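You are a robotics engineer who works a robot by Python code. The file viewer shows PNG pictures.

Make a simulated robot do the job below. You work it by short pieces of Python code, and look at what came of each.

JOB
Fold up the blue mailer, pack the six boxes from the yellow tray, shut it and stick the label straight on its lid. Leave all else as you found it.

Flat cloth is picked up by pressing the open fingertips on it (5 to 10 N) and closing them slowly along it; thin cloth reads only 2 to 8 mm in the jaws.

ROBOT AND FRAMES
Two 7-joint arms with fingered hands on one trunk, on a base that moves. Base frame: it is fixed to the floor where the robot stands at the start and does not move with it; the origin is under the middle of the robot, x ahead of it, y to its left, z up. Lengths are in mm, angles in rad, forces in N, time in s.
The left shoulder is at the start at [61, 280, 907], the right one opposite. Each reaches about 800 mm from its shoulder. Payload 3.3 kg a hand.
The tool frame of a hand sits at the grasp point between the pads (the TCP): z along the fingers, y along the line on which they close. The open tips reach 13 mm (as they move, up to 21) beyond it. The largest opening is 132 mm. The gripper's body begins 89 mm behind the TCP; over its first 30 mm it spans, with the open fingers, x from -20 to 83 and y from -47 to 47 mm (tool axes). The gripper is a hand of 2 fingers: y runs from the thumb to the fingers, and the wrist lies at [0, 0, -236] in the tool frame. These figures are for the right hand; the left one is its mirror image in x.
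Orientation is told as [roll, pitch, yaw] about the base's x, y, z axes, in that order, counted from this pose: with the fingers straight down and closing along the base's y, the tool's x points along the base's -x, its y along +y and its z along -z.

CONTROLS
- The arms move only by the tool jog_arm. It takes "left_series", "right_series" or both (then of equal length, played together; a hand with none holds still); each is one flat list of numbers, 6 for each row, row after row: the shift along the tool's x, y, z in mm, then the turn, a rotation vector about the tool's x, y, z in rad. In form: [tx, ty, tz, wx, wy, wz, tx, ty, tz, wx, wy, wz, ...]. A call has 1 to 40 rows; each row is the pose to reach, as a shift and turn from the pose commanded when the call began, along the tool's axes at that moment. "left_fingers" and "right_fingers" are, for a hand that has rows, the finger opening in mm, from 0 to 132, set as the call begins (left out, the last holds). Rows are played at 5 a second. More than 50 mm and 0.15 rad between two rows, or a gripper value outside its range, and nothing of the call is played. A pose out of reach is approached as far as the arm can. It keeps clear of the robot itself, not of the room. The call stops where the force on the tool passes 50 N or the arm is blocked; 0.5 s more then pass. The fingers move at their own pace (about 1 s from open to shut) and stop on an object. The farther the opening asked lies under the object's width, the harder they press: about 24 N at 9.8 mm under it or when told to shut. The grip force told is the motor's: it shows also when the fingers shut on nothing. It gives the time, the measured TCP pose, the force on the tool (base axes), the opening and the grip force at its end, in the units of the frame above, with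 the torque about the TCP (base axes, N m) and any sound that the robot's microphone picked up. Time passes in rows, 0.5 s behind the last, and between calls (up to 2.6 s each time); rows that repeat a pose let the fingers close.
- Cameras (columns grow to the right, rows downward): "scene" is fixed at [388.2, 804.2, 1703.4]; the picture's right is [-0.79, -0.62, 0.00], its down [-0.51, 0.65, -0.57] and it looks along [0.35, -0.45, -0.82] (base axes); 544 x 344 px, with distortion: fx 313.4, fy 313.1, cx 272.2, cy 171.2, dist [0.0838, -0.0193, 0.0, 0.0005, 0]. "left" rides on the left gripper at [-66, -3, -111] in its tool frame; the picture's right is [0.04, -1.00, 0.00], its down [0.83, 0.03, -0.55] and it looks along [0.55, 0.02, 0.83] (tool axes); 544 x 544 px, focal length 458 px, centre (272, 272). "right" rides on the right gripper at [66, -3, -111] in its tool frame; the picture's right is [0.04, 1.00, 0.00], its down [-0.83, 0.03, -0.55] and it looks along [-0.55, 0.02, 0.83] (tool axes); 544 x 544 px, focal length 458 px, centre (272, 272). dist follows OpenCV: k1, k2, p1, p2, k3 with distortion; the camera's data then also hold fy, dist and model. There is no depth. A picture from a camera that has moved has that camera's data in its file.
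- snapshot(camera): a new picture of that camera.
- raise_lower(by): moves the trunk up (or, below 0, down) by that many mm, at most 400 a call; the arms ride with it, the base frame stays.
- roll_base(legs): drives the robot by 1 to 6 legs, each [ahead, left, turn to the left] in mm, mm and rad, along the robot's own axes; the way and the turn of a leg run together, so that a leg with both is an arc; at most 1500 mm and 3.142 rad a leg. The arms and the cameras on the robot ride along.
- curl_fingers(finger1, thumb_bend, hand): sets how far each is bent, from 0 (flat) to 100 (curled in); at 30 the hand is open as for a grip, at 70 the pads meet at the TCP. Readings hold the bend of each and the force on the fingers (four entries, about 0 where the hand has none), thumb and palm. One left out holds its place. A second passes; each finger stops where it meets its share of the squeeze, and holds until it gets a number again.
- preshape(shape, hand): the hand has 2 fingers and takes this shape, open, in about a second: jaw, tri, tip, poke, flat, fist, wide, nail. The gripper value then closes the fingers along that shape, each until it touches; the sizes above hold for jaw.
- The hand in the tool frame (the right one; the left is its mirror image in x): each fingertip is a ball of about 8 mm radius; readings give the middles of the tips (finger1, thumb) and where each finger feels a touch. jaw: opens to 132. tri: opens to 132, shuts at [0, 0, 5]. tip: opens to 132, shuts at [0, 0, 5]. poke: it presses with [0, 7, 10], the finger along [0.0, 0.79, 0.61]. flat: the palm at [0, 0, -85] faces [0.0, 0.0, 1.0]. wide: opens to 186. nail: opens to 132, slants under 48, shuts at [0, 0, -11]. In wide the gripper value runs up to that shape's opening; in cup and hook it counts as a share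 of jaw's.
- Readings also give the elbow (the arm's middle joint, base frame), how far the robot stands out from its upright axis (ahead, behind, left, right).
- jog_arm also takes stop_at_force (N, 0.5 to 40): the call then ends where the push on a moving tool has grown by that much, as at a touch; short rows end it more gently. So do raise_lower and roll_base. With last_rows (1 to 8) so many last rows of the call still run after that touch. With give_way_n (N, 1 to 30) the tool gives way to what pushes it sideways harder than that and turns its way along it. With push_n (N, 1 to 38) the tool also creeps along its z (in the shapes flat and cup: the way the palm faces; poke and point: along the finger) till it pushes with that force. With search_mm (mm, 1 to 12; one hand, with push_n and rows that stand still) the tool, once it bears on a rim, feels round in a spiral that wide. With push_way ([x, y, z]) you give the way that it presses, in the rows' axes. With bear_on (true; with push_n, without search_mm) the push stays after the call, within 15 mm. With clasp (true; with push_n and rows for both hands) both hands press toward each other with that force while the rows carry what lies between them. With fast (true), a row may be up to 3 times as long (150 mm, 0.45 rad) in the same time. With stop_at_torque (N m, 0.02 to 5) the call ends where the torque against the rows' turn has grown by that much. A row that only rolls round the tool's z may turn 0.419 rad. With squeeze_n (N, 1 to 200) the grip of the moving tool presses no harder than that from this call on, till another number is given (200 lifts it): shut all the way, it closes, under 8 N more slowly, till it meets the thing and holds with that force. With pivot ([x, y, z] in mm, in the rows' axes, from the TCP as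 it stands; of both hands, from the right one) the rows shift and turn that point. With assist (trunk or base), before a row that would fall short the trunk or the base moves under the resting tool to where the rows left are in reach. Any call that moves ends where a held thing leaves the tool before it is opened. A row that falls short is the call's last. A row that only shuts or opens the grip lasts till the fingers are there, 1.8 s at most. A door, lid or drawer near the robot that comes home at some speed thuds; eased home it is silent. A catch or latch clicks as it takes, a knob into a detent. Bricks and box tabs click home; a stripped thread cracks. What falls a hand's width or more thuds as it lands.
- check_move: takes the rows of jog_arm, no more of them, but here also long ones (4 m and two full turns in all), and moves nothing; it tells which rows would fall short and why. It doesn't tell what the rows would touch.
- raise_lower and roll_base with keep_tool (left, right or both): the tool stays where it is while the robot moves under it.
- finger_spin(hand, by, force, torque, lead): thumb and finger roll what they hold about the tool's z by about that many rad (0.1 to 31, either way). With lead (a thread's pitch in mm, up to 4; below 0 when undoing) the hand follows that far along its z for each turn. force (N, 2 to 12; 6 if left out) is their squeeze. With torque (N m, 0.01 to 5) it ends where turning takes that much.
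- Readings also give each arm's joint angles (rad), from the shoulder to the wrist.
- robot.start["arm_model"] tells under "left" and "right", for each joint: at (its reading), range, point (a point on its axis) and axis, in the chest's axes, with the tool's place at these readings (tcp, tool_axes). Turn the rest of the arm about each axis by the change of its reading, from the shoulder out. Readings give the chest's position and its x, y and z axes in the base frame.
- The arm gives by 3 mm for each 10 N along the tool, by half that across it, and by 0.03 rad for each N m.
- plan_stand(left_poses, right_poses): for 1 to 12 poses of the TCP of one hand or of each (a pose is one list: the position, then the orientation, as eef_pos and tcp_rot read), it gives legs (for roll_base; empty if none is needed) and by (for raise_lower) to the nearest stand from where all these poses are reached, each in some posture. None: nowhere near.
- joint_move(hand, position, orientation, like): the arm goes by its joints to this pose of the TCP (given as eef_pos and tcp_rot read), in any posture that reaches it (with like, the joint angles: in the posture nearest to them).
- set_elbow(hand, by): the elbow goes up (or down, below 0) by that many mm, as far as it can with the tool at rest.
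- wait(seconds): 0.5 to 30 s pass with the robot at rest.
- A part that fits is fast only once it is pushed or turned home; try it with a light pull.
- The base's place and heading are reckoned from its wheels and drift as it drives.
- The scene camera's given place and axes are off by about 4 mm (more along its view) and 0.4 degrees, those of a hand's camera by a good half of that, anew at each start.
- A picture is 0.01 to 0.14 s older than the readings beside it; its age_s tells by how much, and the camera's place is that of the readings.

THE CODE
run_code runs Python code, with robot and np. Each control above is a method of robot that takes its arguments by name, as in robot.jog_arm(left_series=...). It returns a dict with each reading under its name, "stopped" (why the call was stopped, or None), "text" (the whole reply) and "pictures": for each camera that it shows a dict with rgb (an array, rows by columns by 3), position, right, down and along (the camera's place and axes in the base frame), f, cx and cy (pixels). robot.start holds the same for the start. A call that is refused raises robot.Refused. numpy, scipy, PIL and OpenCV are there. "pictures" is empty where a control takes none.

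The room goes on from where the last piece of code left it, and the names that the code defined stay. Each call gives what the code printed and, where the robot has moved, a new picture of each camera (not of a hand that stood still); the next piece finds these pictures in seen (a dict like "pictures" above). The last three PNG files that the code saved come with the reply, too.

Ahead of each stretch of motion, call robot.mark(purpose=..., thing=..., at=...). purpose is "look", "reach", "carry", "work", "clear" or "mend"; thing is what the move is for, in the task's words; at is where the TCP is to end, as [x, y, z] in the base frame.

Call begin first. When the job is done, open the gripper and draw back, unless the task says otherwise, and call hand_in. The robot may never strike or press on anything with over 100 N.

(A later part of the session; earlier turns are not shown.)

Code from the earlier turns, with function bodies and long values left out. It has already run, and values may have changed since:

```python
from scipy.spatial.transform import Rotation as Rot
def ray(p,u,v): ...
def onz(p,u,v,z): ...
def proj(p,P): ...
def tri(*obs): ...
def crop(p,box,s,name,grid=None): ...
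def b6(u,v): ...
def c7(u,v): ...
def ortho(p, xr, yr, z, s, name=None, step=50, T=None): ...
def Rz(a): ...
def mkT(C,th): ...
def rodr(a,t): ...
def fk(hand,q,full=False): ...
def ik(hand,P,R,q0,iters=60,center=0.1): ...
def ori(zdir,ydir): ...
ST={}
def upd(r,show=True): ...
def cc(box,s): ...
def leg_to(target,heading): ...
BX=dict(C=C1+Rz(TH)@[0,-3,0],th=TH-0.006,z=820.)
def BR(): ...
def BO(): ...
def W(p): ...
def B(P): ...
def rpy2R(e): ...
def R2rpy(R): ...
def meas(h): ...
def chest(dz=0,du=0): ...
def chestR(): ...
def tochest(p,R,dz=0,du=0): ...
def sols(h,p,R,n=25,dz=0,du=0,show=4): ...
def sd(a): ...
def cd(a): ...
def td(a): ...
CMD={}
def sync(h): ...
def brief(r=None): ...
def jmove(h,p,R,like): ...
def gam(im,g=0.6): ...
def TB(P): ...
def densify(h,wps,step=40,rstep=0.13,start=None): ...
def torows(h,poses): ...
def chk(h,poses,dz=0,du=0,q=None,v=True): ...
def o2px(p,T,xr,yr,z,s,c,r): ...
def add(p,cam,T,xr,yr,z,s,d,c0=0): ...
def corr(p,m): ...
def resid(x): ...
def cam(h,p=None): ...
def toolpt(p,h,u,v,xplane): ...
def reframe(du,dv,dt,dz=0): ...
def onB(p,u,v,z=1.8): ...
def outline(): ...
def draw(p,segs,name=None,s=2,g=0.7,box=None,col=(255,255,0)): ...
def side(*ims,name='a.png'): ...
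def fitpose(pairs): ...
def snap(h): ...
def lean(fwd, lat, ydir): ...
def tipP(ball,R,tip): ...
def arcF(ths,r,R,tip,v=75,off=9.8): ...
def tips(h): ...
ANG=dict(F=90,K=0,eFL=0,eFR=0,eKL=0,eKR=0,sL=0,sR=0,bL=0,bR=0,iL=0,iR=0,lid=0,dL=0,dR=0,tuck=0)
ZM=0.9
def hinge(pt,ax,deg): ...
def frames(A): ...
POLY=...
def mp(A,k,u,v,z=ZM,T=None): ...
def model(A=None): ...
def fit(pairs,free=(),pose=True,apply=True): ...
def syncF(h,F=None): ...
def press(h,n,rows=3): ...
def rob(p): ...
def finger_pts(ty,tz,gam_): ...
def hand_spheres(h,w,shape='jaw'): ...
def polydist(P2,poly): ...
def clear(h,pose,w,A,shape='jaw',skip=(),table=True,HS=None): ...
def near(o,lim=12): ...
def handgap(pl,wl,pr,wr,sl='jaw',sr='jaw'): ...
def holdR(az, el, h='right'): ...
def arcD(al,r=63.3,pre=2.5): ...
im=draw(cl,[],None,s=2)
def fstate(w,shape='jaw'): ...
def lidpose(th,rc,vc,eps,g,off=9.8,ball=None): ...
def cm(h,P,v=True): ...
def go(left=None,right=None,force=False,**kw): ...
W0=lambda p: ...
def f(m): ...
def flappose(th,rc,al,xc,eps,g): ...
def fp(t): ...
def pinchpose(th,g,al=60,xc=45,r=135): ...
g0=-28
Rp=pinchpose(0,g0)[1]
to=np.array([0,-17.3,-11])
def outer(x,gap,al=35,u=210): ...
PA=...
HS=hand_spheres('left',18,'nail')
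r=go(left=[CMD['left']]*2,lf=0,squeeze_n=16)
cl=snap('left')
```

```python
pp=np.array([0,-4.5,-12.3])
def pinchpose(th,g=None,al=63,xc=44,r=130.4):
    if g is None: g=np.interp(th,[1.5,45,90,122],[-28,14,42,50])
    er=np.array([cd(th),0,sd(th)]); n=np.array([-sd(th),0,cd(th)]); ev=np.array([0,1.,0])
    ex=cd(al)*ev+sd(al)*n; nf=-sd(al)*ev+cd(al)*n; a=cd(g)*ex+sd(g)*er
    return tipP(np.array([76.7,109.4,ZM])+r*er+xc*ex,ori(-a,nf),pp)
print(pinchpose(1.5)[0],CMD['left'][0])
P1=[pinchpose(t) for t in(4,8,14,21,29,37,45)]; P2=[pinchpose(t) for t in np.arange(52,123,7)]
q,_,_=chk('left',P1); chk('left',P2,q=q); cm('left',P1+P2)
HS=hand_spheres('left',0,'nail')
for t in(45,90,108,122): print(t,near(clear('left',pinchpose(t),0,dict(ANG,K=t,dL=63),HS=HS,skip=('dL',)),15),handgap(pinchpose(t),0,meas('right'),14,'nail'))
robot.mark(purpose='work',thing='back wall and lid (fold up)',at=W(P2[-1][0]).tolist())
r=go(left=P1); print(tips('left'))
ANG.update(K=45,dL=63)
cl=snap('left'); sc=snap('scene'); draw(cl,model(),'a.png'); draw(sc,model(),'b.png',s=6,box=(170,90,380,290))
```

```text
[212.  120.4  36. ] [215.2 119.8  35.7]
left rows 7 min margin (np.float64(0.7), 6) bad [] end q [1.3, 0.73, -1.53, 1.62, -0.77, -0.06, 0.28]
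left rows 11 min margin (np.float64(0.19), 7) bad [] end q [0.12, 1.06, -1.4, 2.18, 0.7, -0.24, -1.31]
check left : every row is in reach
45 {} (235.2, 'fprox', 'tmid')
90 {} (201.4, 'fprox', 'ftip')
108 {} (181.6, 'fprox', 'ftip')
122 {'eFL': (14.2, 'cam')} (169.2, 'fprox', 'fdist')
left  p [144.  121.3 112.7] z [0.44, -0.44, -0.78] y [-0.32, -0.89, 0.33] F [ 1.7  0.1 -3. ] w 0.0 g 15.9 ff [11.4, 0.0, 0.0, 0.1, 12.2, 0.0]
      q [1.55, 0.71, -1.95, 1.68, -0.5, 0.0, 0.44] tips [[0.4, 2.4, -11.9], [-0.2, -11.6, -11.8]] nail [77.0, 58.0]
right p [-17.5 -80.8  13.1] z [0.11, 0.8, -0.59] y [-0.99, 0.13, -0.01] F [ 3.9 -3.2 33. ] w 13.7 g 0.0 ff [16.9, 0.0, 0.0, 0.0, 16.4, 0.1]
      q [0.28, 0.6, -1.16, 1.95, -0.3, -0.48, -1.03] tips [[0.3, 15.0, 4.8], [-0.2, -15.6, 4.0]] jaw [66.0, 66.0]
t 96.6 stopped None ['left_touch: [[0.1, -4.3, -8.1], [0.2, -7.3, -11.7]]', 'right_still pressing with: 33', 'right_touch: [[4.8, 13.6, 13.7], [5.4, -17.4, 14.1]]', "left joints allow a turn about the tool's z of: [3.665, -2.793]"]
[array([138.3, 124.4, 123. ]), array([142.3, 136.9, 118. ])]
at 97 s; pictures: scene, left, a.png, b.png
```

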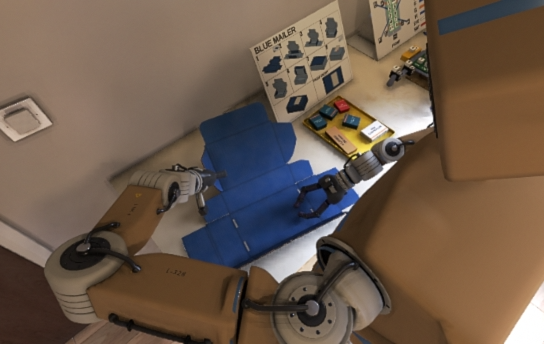

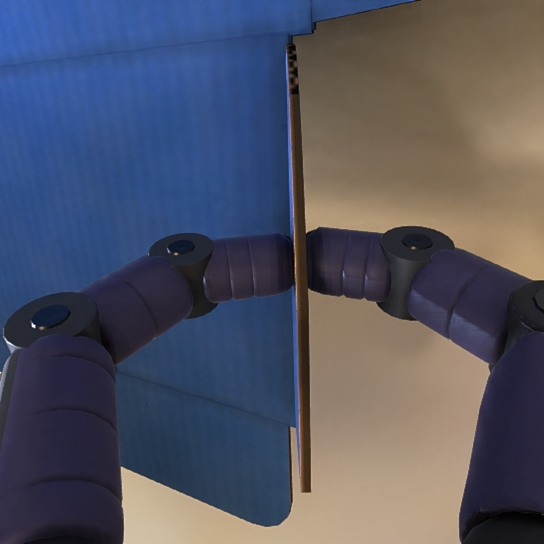

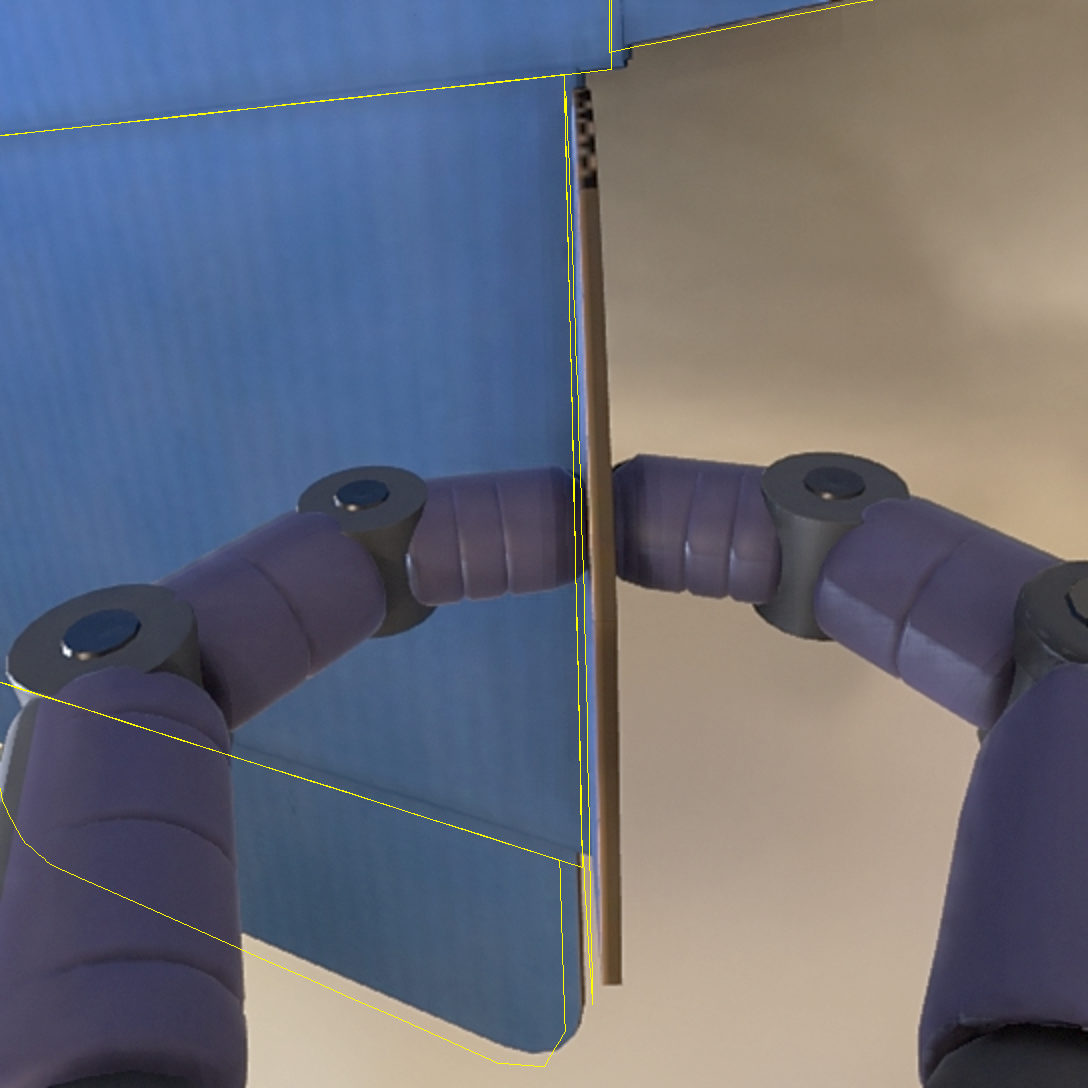

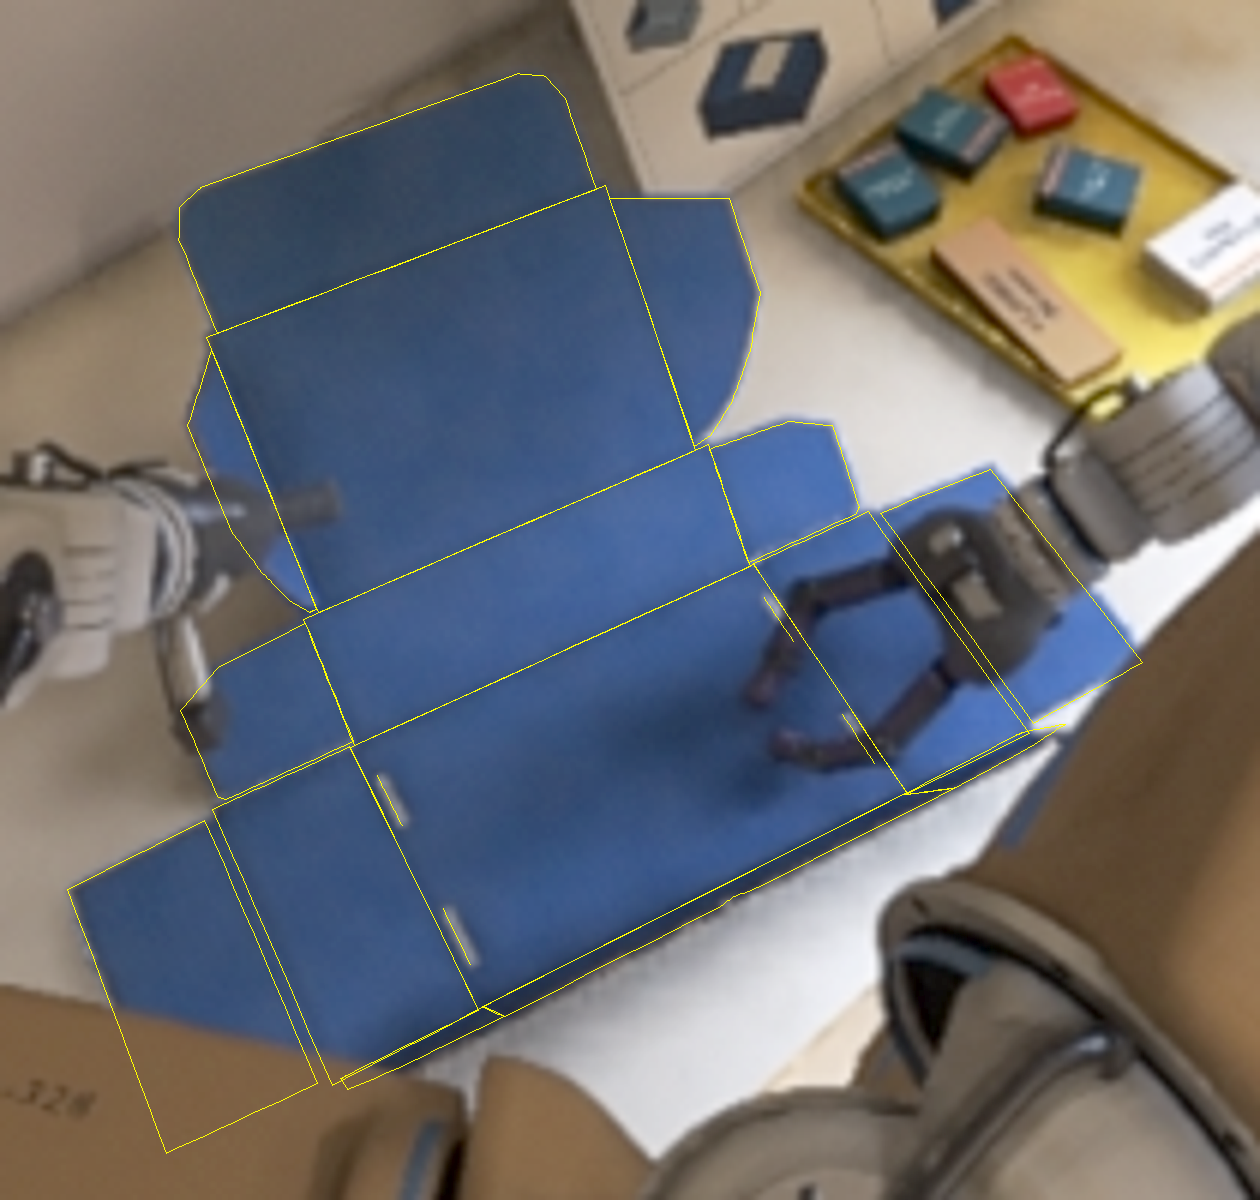

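```python
r=go(left=P2); print(tips('left'))
ANG.update(K=122)
cl=snap('left'); sc=snap('scene'); draw(cl,model(),'a.png'); draw(sc,model(),'b.png',s=6,box=(170,90,380,290))
```

```text
left  p [-21.  121.5  88.8] z [0.89, -0.29, -0.35] y [-0.38, -0.89, -0.23] F [-0.6 -0.1  3. ] w 0.0 g 15.6 ff [14.0, 0.1, 0.0, 0.0, 14.5, 0.1]
      q [0.65, 1.01, -2.13, 2.18, 1.07, -0.29, -1.27] tips [[-0.4, 2.6, -12.7], [-0.2, -11.6, -11.8]] nail [78.0, 89.0]
right p [-17.8 -78.5  13. ] z [0.11, 0.8, -0.59] y [-0.99, 0.13, -0.01] F [ 4.5 -1.6 33.2] w 15.0 g 0.2 ff [18.4, 0.1, 0.0, 0.0, 14.5, 0.0]
      q [0.29, 0.6, -1.16, 1.95, -0.31, -0.48, -1.02] tips [[-0.4, 16.5, 5.4], [-0.1, -14.7, 3.6]] jaw [65.0, 66.0]
t 99.3 stopped None ['left_touch: [[2.7, -3.4, -8.7], [0.0, -5.7, -9.5]]', 'right_still pressing with: 33', 'right_touch: [[4.4, 14.3, 13.9], [4.8, -16.5, 13.7]]', "left joints allow a turn about the tool's z of: [1.745, -4.189]"]
[array([-33.5, 123. ,  92.2]), array([-27.2, 135.4,  95.4])]
at 99 s; pictures: scene, left, a.png, b.png
```

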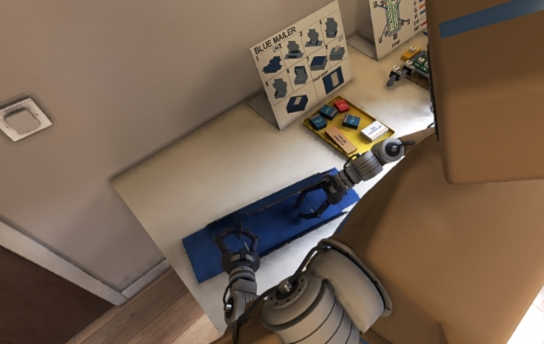

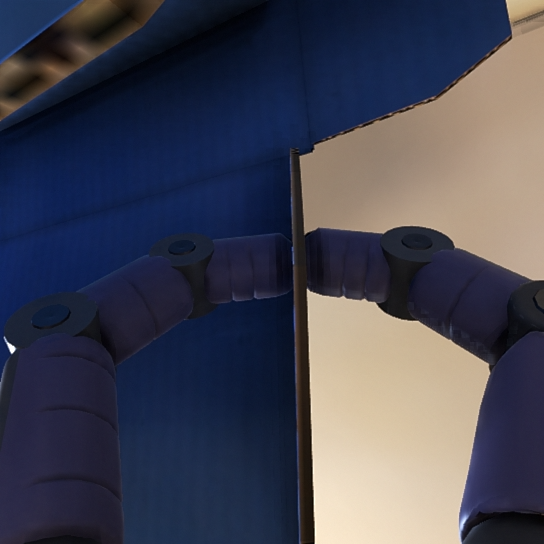

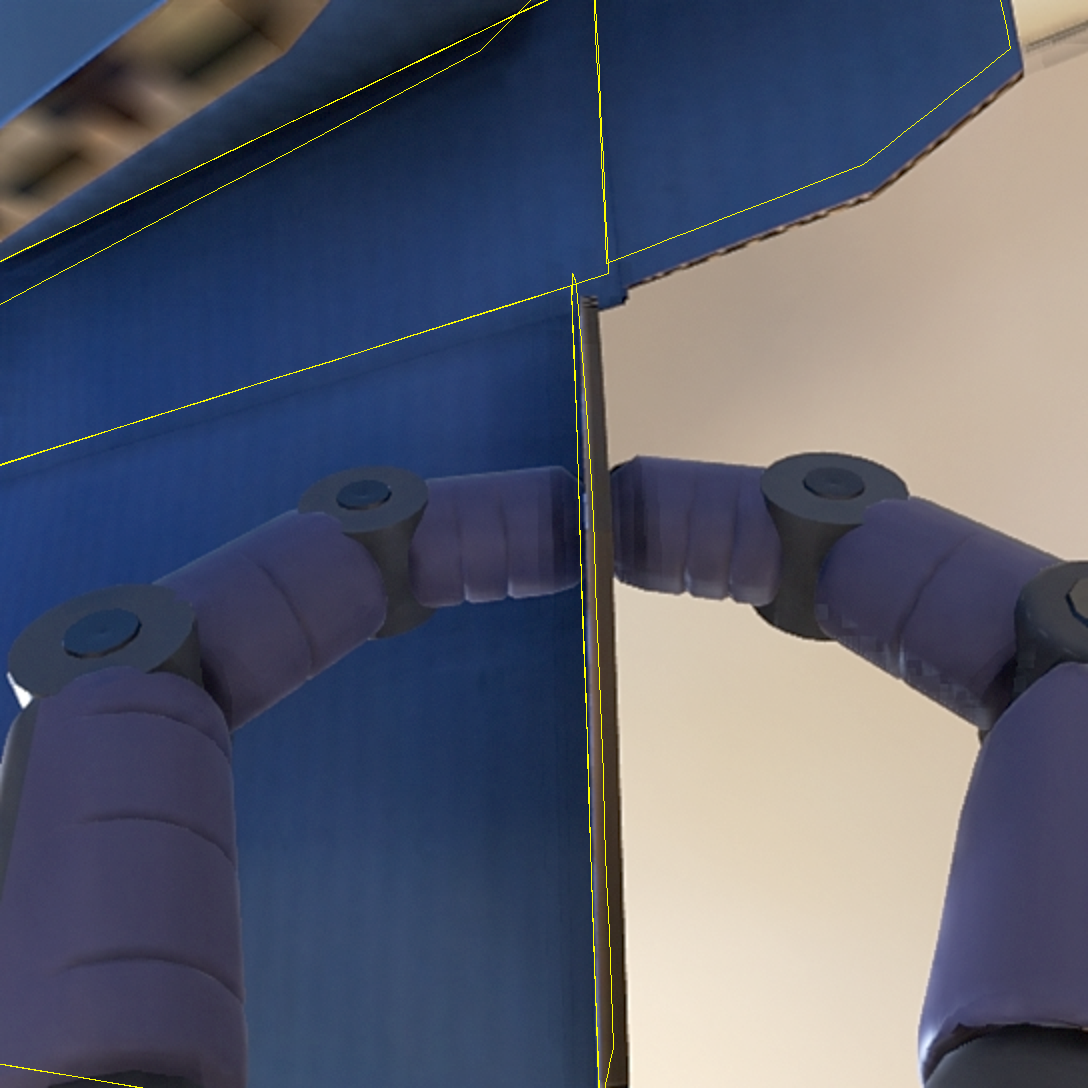

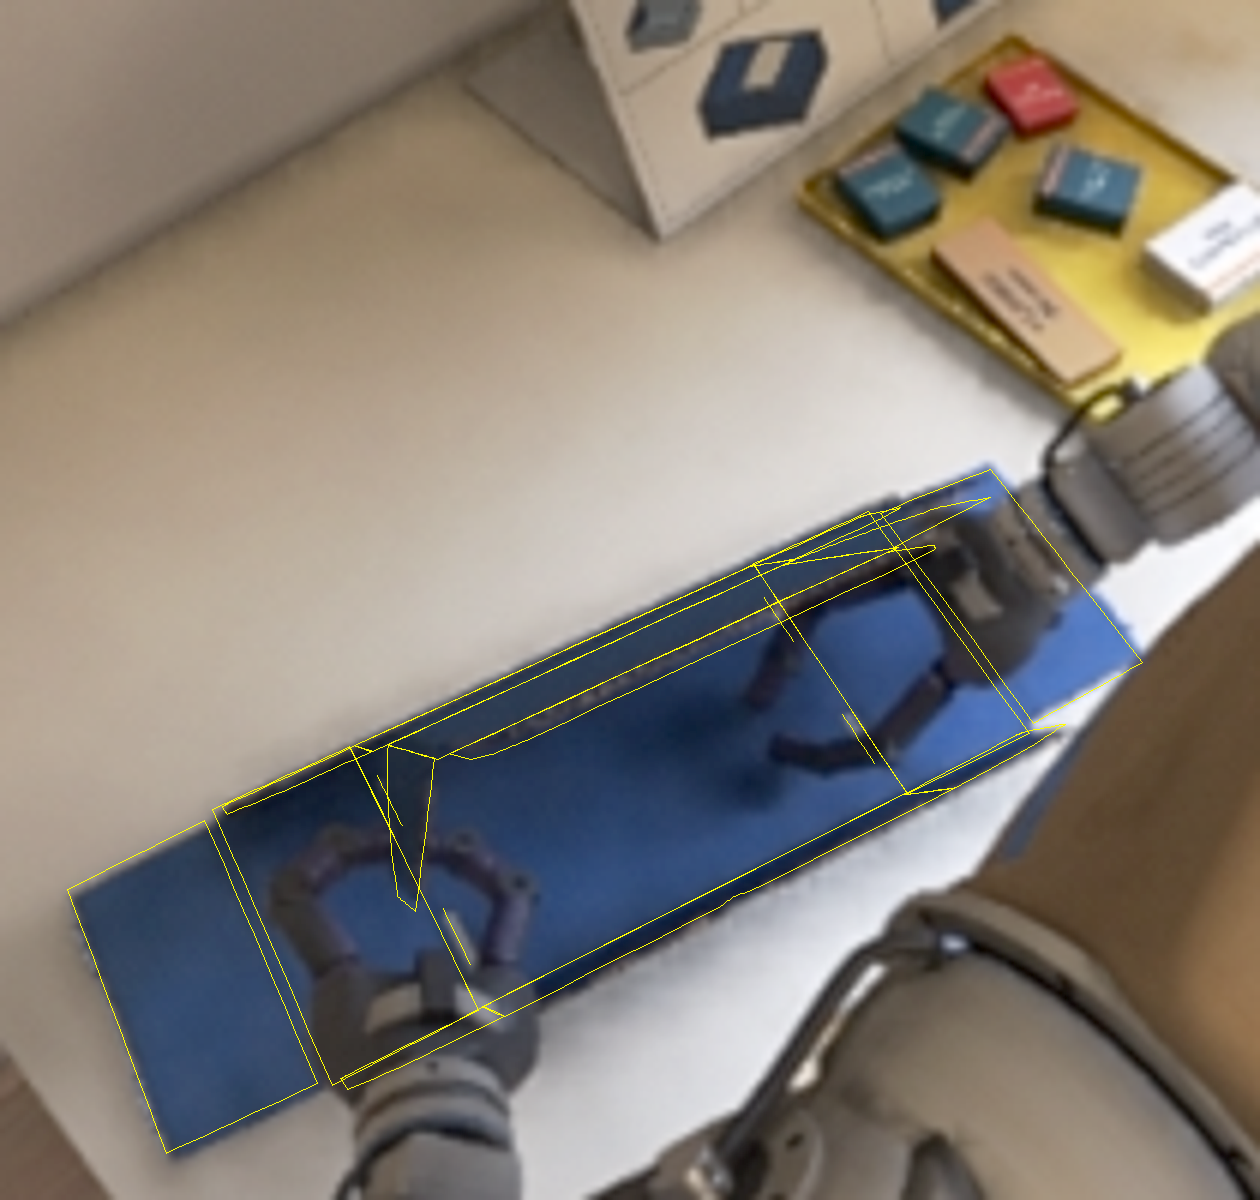

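```python
P3=[pinchpose(t) for t in(114,106,98,90,82,74,66,59,55)]
r=go(left=P3+P3[-1:]*2,quiet=True); print(BR().T@r['left_mean force'],r['stopped'])
robot.mark(purpose='clear',thing='left side flap of the lid',at=W([130,200,150]).tolist())
p,R=CMD['left']
P=densify('left',[(p-R[:,1]*4,R),(p-R[:,1]*10-R[:,2]*10,R),(p-R[:,1]*26-R[:,2]*44,R,13)])
r=go(left=P,lf=34,squeeze_n=200)
ANG.update(K=54,dL=36)
cl=snap('left'); sc=snap('scene'); draw(cl,model(),'a.png'); draw(sc,model(),'b.png',s=6,box=(170,90,380,290))
```

```text
[-0.8  2.6 -2. ] None
left  p [110.3 162.  148.3] z [0.49, -0.43, -0.76] y [-0.37, -0.89, 0.26] F [0.2 0.6 0. ] w 35.4 g 0.1 ff [0.0, 0.0, 0.0, 0.1, 0.1, 0.1]
      q [1.69, 0.92, -2.01, 1.89, -0.51, -0.02, 0.37] tips [[-0.2, 24.5, -10.8], [0.2, -25.6, -10.9]] nail [65.0, 50.0]
right p [-18.6 -80.5  13.1] z [0.1, 0.8, -0.59] y [-0.99, 0.13, -0.0] F [ 2.7 -3.3 32.7] w 12.3 g 0.1 ff [20.3, 0.0, 0.0, 0.0, 12.9, 0.1]
      q [0.28, 0.61, -1.16, 1.97, -0.31, -0.49, -1.02] tips [[-0.2, 14.8, 5.8], [0.0, -16.2, 5.0]] jaw [66.0, 66.0]
t 103.7 stopped None ['right_still pressing with: 33', 'right_touch: [[4.9, 13.5, 14.8], [4.4, -17.6, 13.5]]', "left joints allow a turn about the tool's z of: [3.491, -2.793]"]
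at 104 s; pictures: scene, left, a.png, b.png
```

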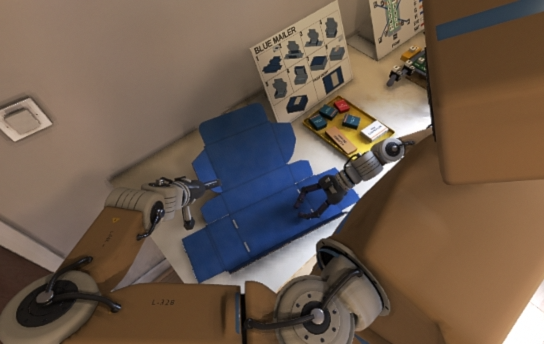

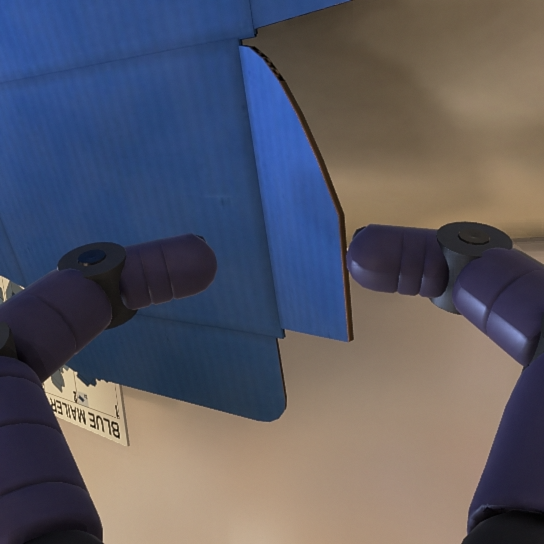

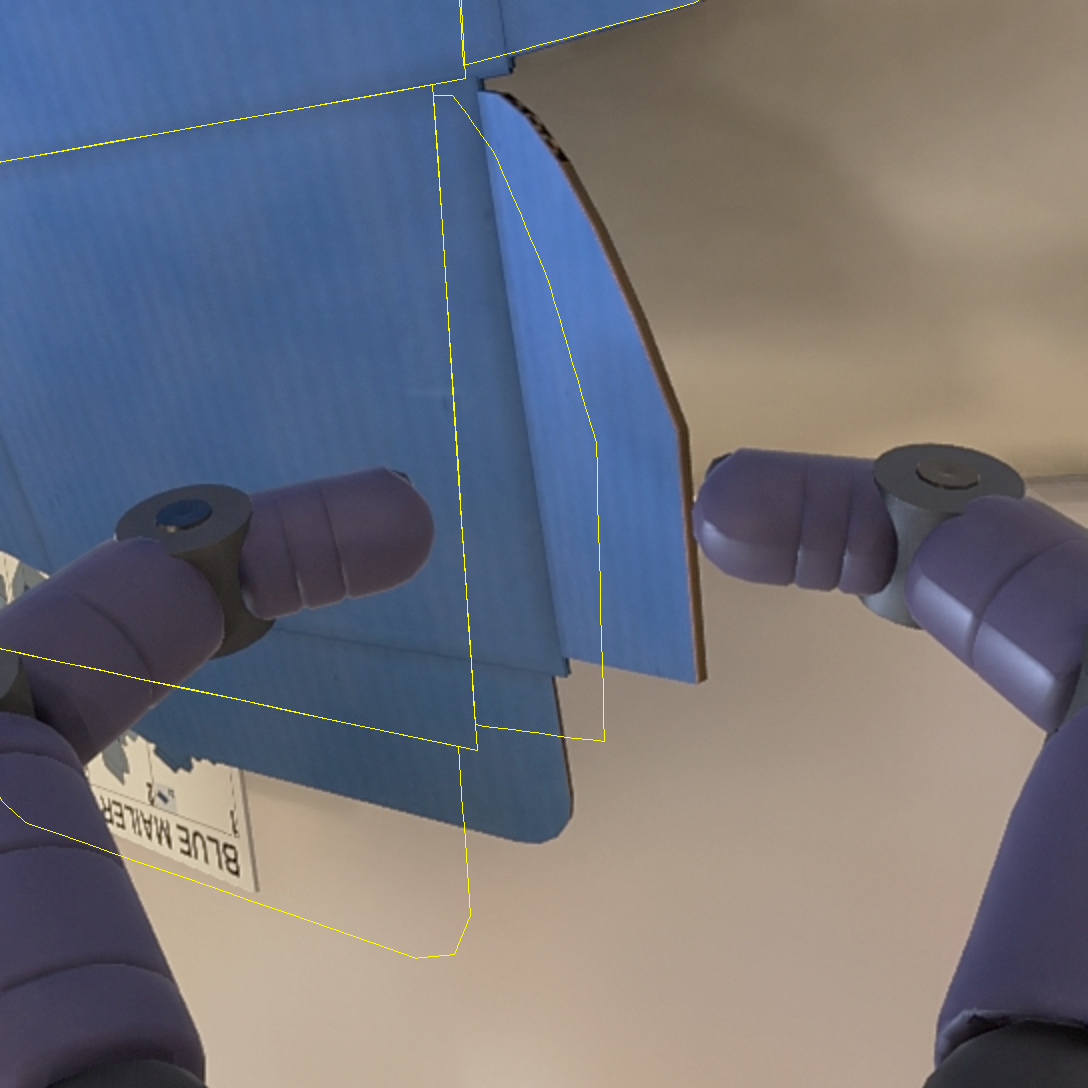

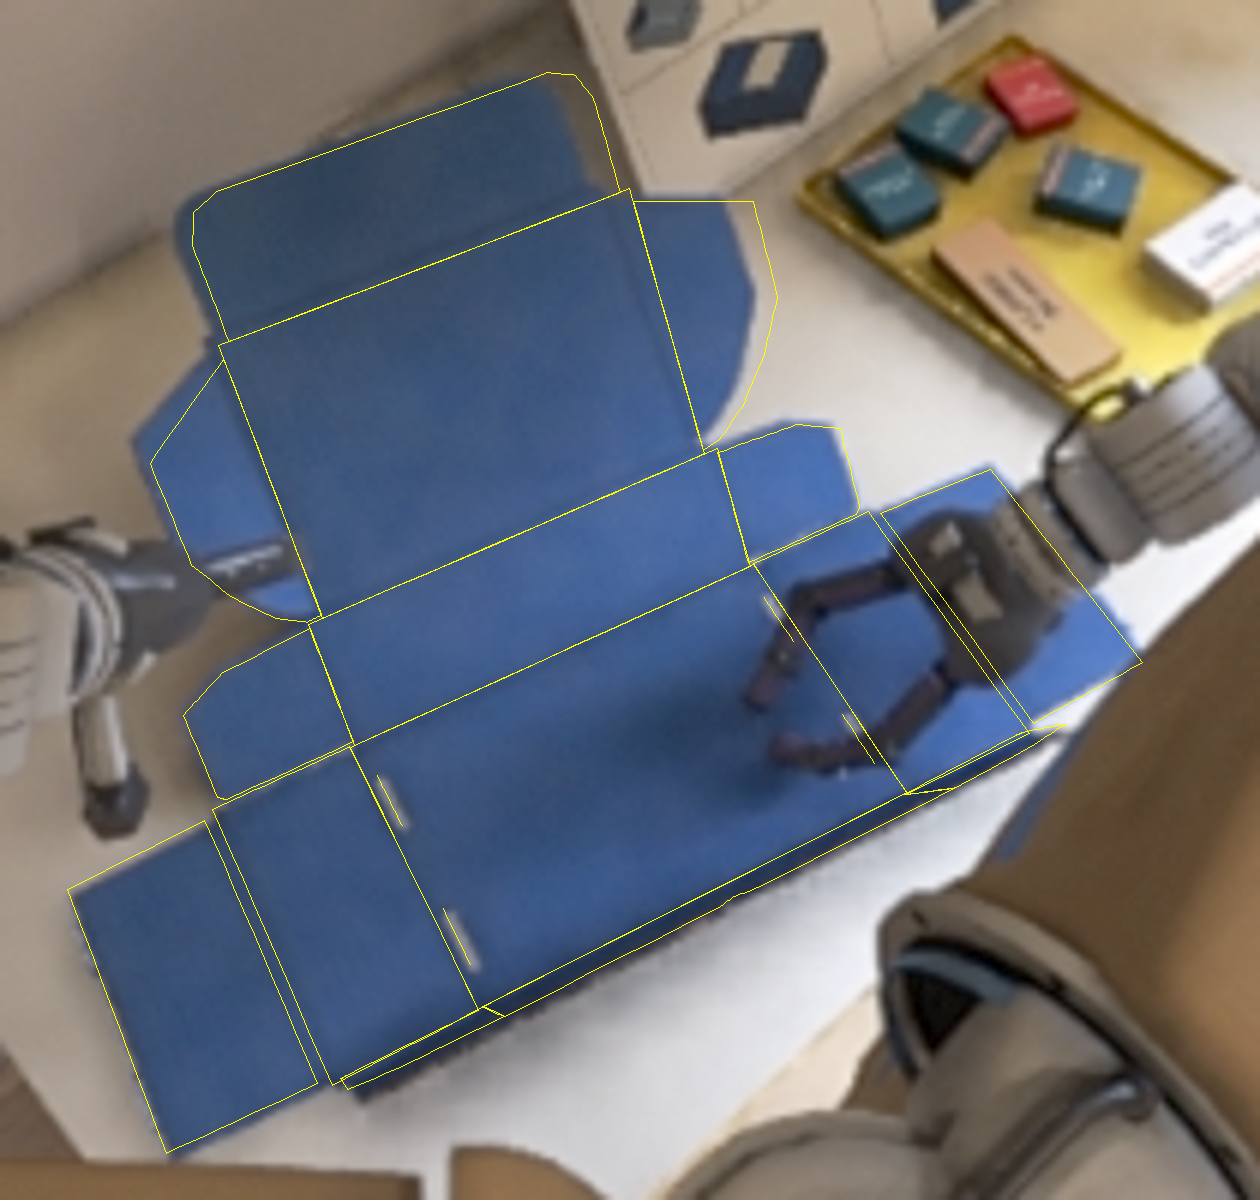

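```python
c6_=cc((170,90),6); cr=snap('right')
fit([(cl,(348,340),('dL',268.1,172.7,1.8)),(cl,(339,214),('dL',215,172.7,1.8)),(cl,(283,337),('lid',297.9,109.4,1.8)),(cl,(255,36),('K',148.9,117.3,1.8)),(sc,c6_(395,799),('base',40.1,113.8,1.8)),(sc,c6_(463,939),('base',-40.1,113.8,1.8)),(sc,c6_(992,464),('iR',70.2,-270.5,1.8)),(sc,c6_(1144,657),('iR',-70.2,-270.5,1.8)),(sc,c6_(168,1157),('iL',-70.2,270.5,1.8)),(sc,c6_(69,891),('iL',70.2,270.5,1.8)),(sc,c6_(722,196),('dR',268.1,-172.7,1.8)),(sc,c6_(832,423),('eKR',130.9,-189.2,1.8)),(sc,c6_(362,1102),('eFL',-130.9,189.2))],free=('dL','K','lid','F'))
draw(sc,model(),'b.png',s=6,box=(170,90,380,290)); draw(cr,model(),'a.png')
```

```text
shift [-0.3  0.9] turn deg 1.02 {'dL': 33.8, 'K': 41.5, 'lid': 2.4, 'F': 61.2} res [0.2, -1.9, -0.5, 1.1, -0.7, 0.7, -0.1, 0.2, -1.1, 1.1, -0.8, 0.3, -1.4, -0.0, -0.9, -0.4, 0.4, 1.0, -0.5, 1.5, -1.1, 0.5, -1.4, 0.1, -0.9, 0.4]
at 104 s; pictures: b.png, a.png
```

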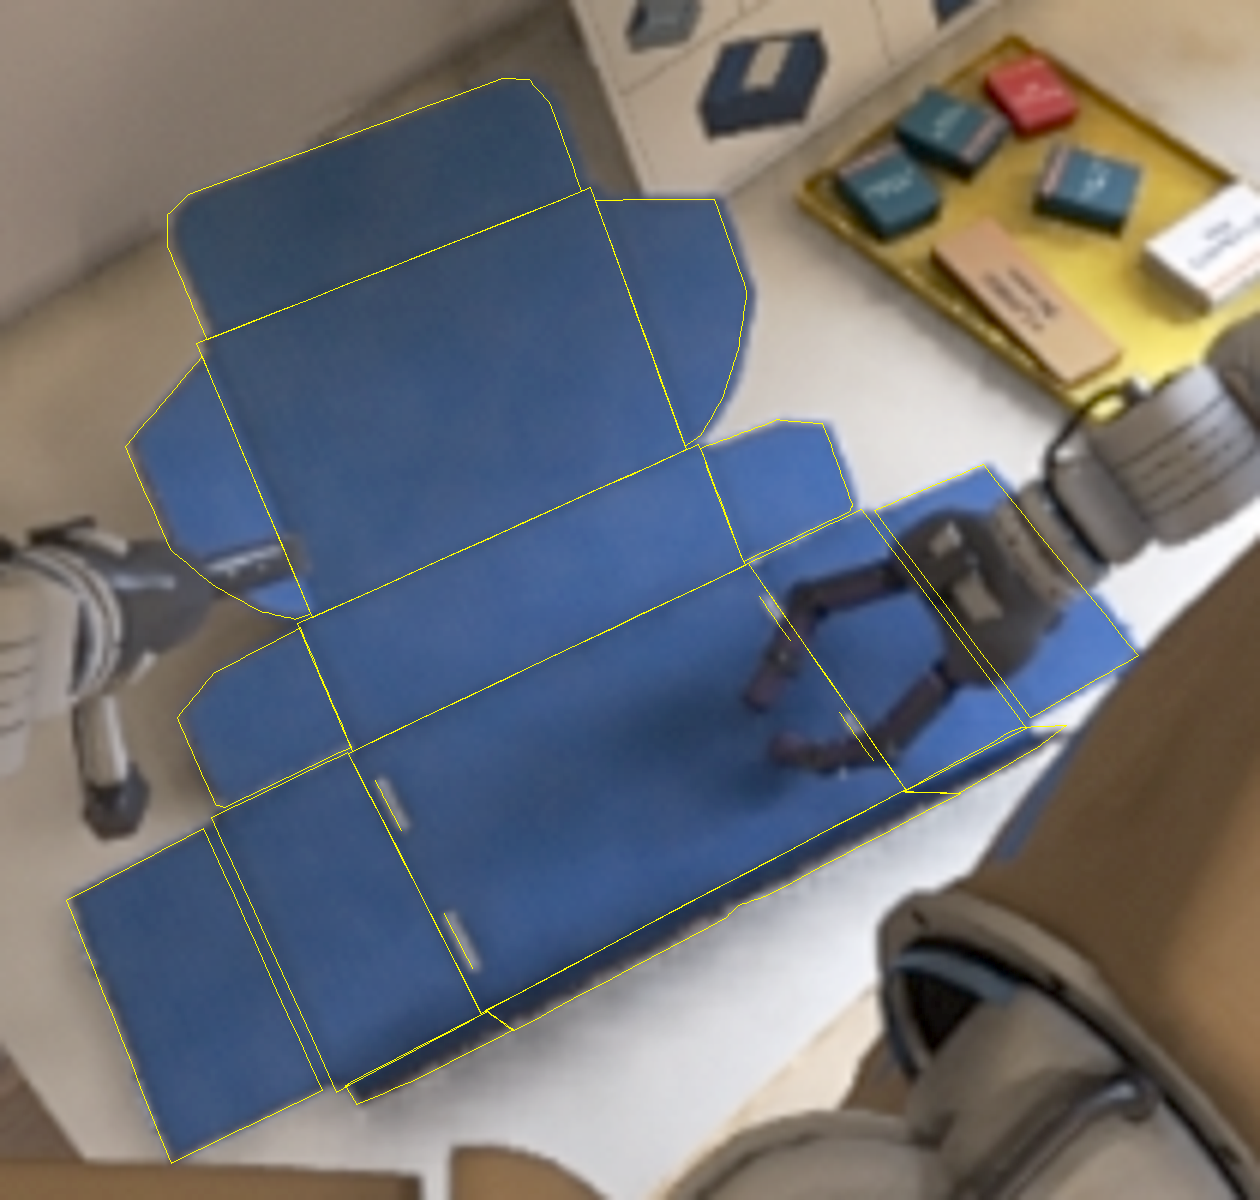

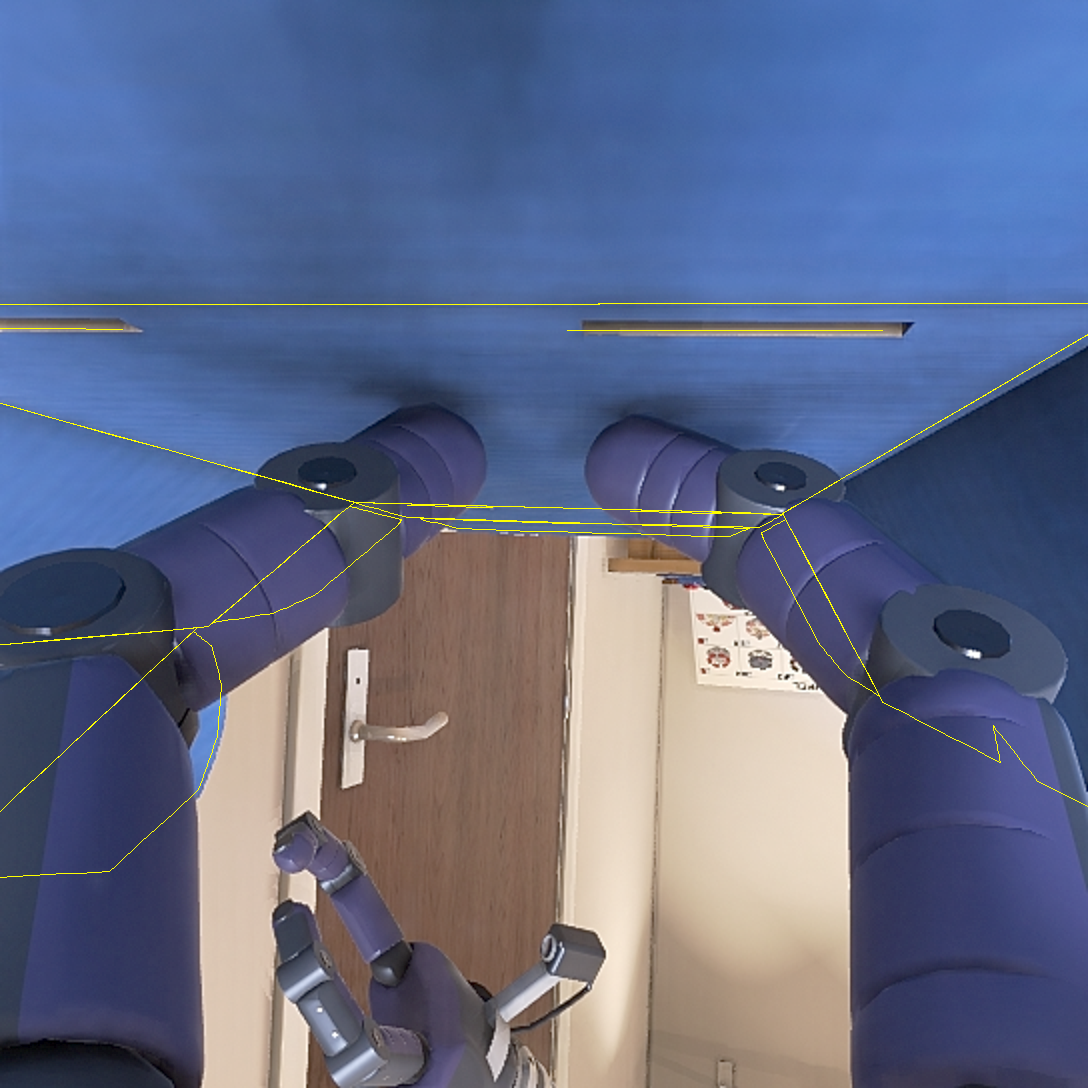

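```python
ANG.update(K=43,lid=1,F=61,dL=34)
def fstate(w,shape='jaw'):
    y=w/2+8.3
    if shape=='nail' and w<=48: return (y,-11,62)
    return (y,5,np.interp(y,[8,22,40,58,66,74],[50,41,28,13,2,-22]))
def rotK(pose,dth):
    Rr=rodr(np.array([0,-1.,0]),np.radians(dth)); c=np.array([76.7,0,ZM]); return (c+Rr@(pose[0]-c),Rr@pose[1])
def straddle(w,az,el,zf,vf,W_=87):
    y,z,g=fstate(w); G=2*y; roll=np.degrees(np.arcsin(min(0.99,(zf-11.5)/G/cd(90-el) if False else (zf-11.5)/G/sd(el))))
    R=holdR(az,el); R=R@Rot.from_rotvec([0,0,np.radians(roll)]).as_matrix()
    if (R@[0,-1,0])[2]<0: R=holdR(az,el)@Rot.from_rotvec([0,0,-np.radians(roll)]).as_matrix()
    far=np.array([76.7+zf/td(W_)+9.3,vf,zf]); p=far-R@[0,-y,z]
    return (p,R),p+R@[0,y,z]
res=[]
for w in(50,66,84,100):
  HS=hand_spheres('right',w); keep=np.array([n not in('ttip','tdist') for n in HS[1]]); HS2=(HS[0][keep],[n for n,k in zip(HS[1],keep) if k])
  for az in(0,12,24,36):
    for el in(30,40,50):
      for zf in(25,35,45):
        for vf in(-100,-108):
          if (zf-11.5)/(w+16.6)/sd(el)>0.8: continue
          pose,nt=straddle(w,az,el,zf,vf); A=dict(ANG,K=87,lid=0)
          o=clear('right',pose,w,A,HS=HS2,skip=('base',),table=False); o2=clear('right',pose,w,A,HS=HS,skip=('base','K','sR','iR'),table=False)
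          m=min(min(v[0] for k,v in o.items() if k!='K'),o['K'][0]+4)
          res.append((round(m,1),w,az,el,zf,vf,np.round(nt).tolist(),near(o,10)))
res.sort(key=lambda r_:-r_[0])
for r_ in [x_ for x_ in res if x_[6][1]>-92][:14]: print(r_)
```

```text
(-4.5, 50, 24, 40, 25, -100, [23.0, -89.0, 11.0], {'eKR': (-4.5, 'tprox'), 'dR': (-0.2, 'tprox'), 'K': (3.5, 'tmid')})
(-5.9, 50, 36, 30, 25, -108, [24.0, -91.0, 12.0], {'dR': (-5.9, 'tprox'), 'eKR': (-2.1, 'tprox'), 'K': (3.2, 'tmid')})
(-6.3, 66, 24, 50, 35, -100, [10.0, -87.0, 11.0], {'eKR': (-6.3, 'tprox'), 'K': (-0.1, 'tmid'), 'dR': (3.2, 'tprox')})
(-6.3, 66, 36, 30, 25, -108, [10.0, -81.0, 11.0], {'eKR': (-6.3, 'tprox'), 'dR': (-3.0, 'tprox'), 'K': (0.7, 'tmid')})
(-6.6, 66, 36, 40, 35, -108, [11.0, -87.0, 11.0], {'eKR': (-6.6, 'tmid'), 'dR': (-2.0, 'tprox'), 'K': (-0.0, 'tmid')})
(-6.7, 66, 36, 40, 35, -100, [11.0, -79.0, 11.0], {'dR': (-6.7, 'tprox'), 'eKR': (-6.6, 'tmid'), 'K': (-4.1, 'tmid'), 'lid': (4.7, 'tmid')})
(-6.7, 84, 24, 50, 45, -100, [-6.0, -89.0, 12.0], {'eKR': (-6.7, 'tmid'), 'K': (-3.6, 'tmid'), 'dR': (-3.6, 'tprox'), 'lid': (4.1, 'tmid')})
(-7.0, 66, 36, 50, 45, -108, [15.0, -90.0, 11.0], {'eKR': (-7.0, 'tmid'), 'dR': (-2.0, 'tprox'), 'K': (-0.8, 'tmid'), 'lid': (8.6, 'tmid')})
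(-7.0, 84, 36, 40, 45, -108, [-5.0, -90.0, 11.0], {'eKR': (-7.0, 'tmid'), 'dR': (-5.0, 'tmid'), 'K': (-3.1, 'tmid'), 'lid': (4.9, 'tmid')})
(-7.1, 66, 36, 30, 25, -100, [10.0, -73.0, 11.0], {'dR': (-7.1, 'tprox'), 'eKR': (-6.6, 'tprox'), 'K': (-3.0, 'tmid'), 'lid': (5.1, 'tmid')})
(-7.1, 66, 36, 50, 45, -100, [15.0, -82.0, 11.0], {'eKR': (-7.1, 'tmid'), 'dR': (-5.7, 'tprox'), 'K': (-4.4, 'tmid'), 'lid': (2.3, 'tmid')})
(-7.3, 84, 24, 40, 35, -100, [-9.0, -87.0, 11.0], {'eKR': (-7.3, 'tmid'), 'dR': (-4.6, 'tprox'), 'K': (-3.8, 'tmid'), 'lid': (5.9, 'tmid')})
(-7.6, 50, 36, 50, 35, -108, [28.0, -89.0, 11.0], {'eKR': (-7.6, 'tmid'), 'K': (1.4, 'tmid'), 'dR': (5.4, 'tprox')})
(-7.6, 84, 24, 30, 25, -108, [-11.0, -90.0, 11.0], {'eKR': (-7.6, 'tprox'), 'dR': (-1.5, 'tprox'), 'K': (-0.2, 'tmid')})
at 104 s; pictures: none, as the robot has not moved
```

```python
import inspect
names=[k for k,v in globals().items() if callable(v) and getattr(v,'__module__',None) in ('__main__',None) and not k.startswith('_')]
print(names)
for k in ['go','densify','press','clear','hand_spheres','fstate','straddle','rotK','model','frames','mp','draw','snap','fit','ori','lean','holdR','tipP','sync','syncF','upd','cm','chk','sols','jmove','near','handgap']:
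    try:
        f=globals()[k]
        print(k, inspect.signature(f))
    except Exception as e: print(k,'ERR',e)
print(ANG, BX)
```

```text
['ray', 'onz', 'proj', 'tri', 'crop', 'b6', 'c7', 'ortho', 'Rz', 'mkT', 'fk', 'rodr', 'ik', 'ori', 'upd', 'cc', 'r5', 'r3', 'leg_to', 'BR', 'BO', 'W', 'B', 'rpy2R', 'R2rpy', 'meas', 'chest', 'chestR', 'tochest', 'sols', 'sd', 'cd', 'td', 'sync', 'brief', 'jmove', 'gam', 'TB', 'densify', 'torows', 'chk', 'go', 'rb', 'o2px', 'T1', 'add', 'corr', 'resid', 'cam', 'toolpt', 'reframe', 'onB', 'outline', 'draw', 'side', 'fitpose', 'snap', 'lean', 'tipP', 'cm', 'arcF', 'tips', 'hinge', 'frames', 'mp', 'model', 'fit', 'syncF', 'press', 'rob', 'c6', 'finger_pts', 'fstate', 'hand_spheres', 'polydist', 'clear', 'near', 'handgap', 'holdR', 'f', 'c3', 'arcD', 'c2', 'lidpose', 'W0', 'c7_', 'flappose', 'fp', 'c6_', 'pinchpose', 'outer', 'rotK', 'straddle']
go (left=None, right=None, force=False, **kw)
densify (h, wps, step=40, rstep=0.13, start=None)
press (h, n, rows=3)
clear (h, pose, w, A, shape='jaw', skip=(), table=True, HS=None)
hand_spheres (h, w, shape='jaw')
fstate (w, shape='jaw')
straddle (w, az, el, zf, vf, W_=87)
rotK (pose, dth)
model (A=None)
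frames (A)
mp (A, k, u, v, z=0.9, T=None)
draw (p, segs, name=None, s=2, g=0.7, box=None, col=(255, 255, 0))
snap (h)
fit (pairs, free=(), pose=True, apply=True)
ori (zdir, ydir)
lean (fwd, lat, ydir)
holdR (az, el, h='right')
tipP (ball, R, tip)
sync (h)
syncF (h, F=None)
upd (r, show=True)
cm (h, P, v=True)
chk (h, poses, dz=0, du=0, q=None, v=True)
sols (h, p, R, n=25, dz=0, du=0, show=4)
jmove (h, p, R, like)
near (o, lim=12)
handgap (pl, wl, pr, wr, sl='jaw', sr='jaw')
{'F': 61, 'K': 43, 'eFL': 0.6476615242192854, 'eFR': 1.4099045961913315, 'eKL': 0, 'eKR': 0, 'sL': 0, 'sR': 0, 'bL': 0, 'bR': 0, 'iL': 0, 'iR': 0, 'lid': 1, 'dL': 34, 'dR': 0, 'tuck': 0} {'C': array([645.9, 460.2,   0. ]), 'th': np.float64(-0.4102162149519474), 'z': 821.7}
at 104 s; pictures: none, as the robot has not moved
```

```python
s=snap('scene'); l=snap('left'); r=snap('right')
from PIL import Image
M=model()
draw(s,M,'s.png',s=3)
im=side(draw(l,M,None,s=1.5),draw(r,M,None,s=1.5))
print(type(im))
try:
    im.save('lr.png')
except Exception as e:
    Image.fromarray(im).save('lr.png')
print(meas('left'),meas('right'))
print(POLY)
```

```text
Traceback (most recent call last):
  File "code68", line 5, in <module>
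    im=side(draw(l,M,None,s=1.5),draw(r,M,None,s=1.5))
            ~~~~^^^^^^^^^^^^^^^^
  File "code22", line 12, in draw
    im=gam(Image.fromarray(p['rgb']).crop(box).resize(((box[2]-box[0])*s,(box[3]-box[1])*s),Image.BICUBIC),g); d=ImageDraw.Draw(im)
           ~~~~~~~~~~~~~~~~~~~~~~~~~~~~~~~~~~~~~~~~~~^^^^^^^^^^^^^^^^^^^^^^^^^^^^^^^^^^^^^^^^^^^^^^^^^^^^^
TypeError: 'float' object cannot be interpreted as an integer
at 104 s; pictures: s.png
```

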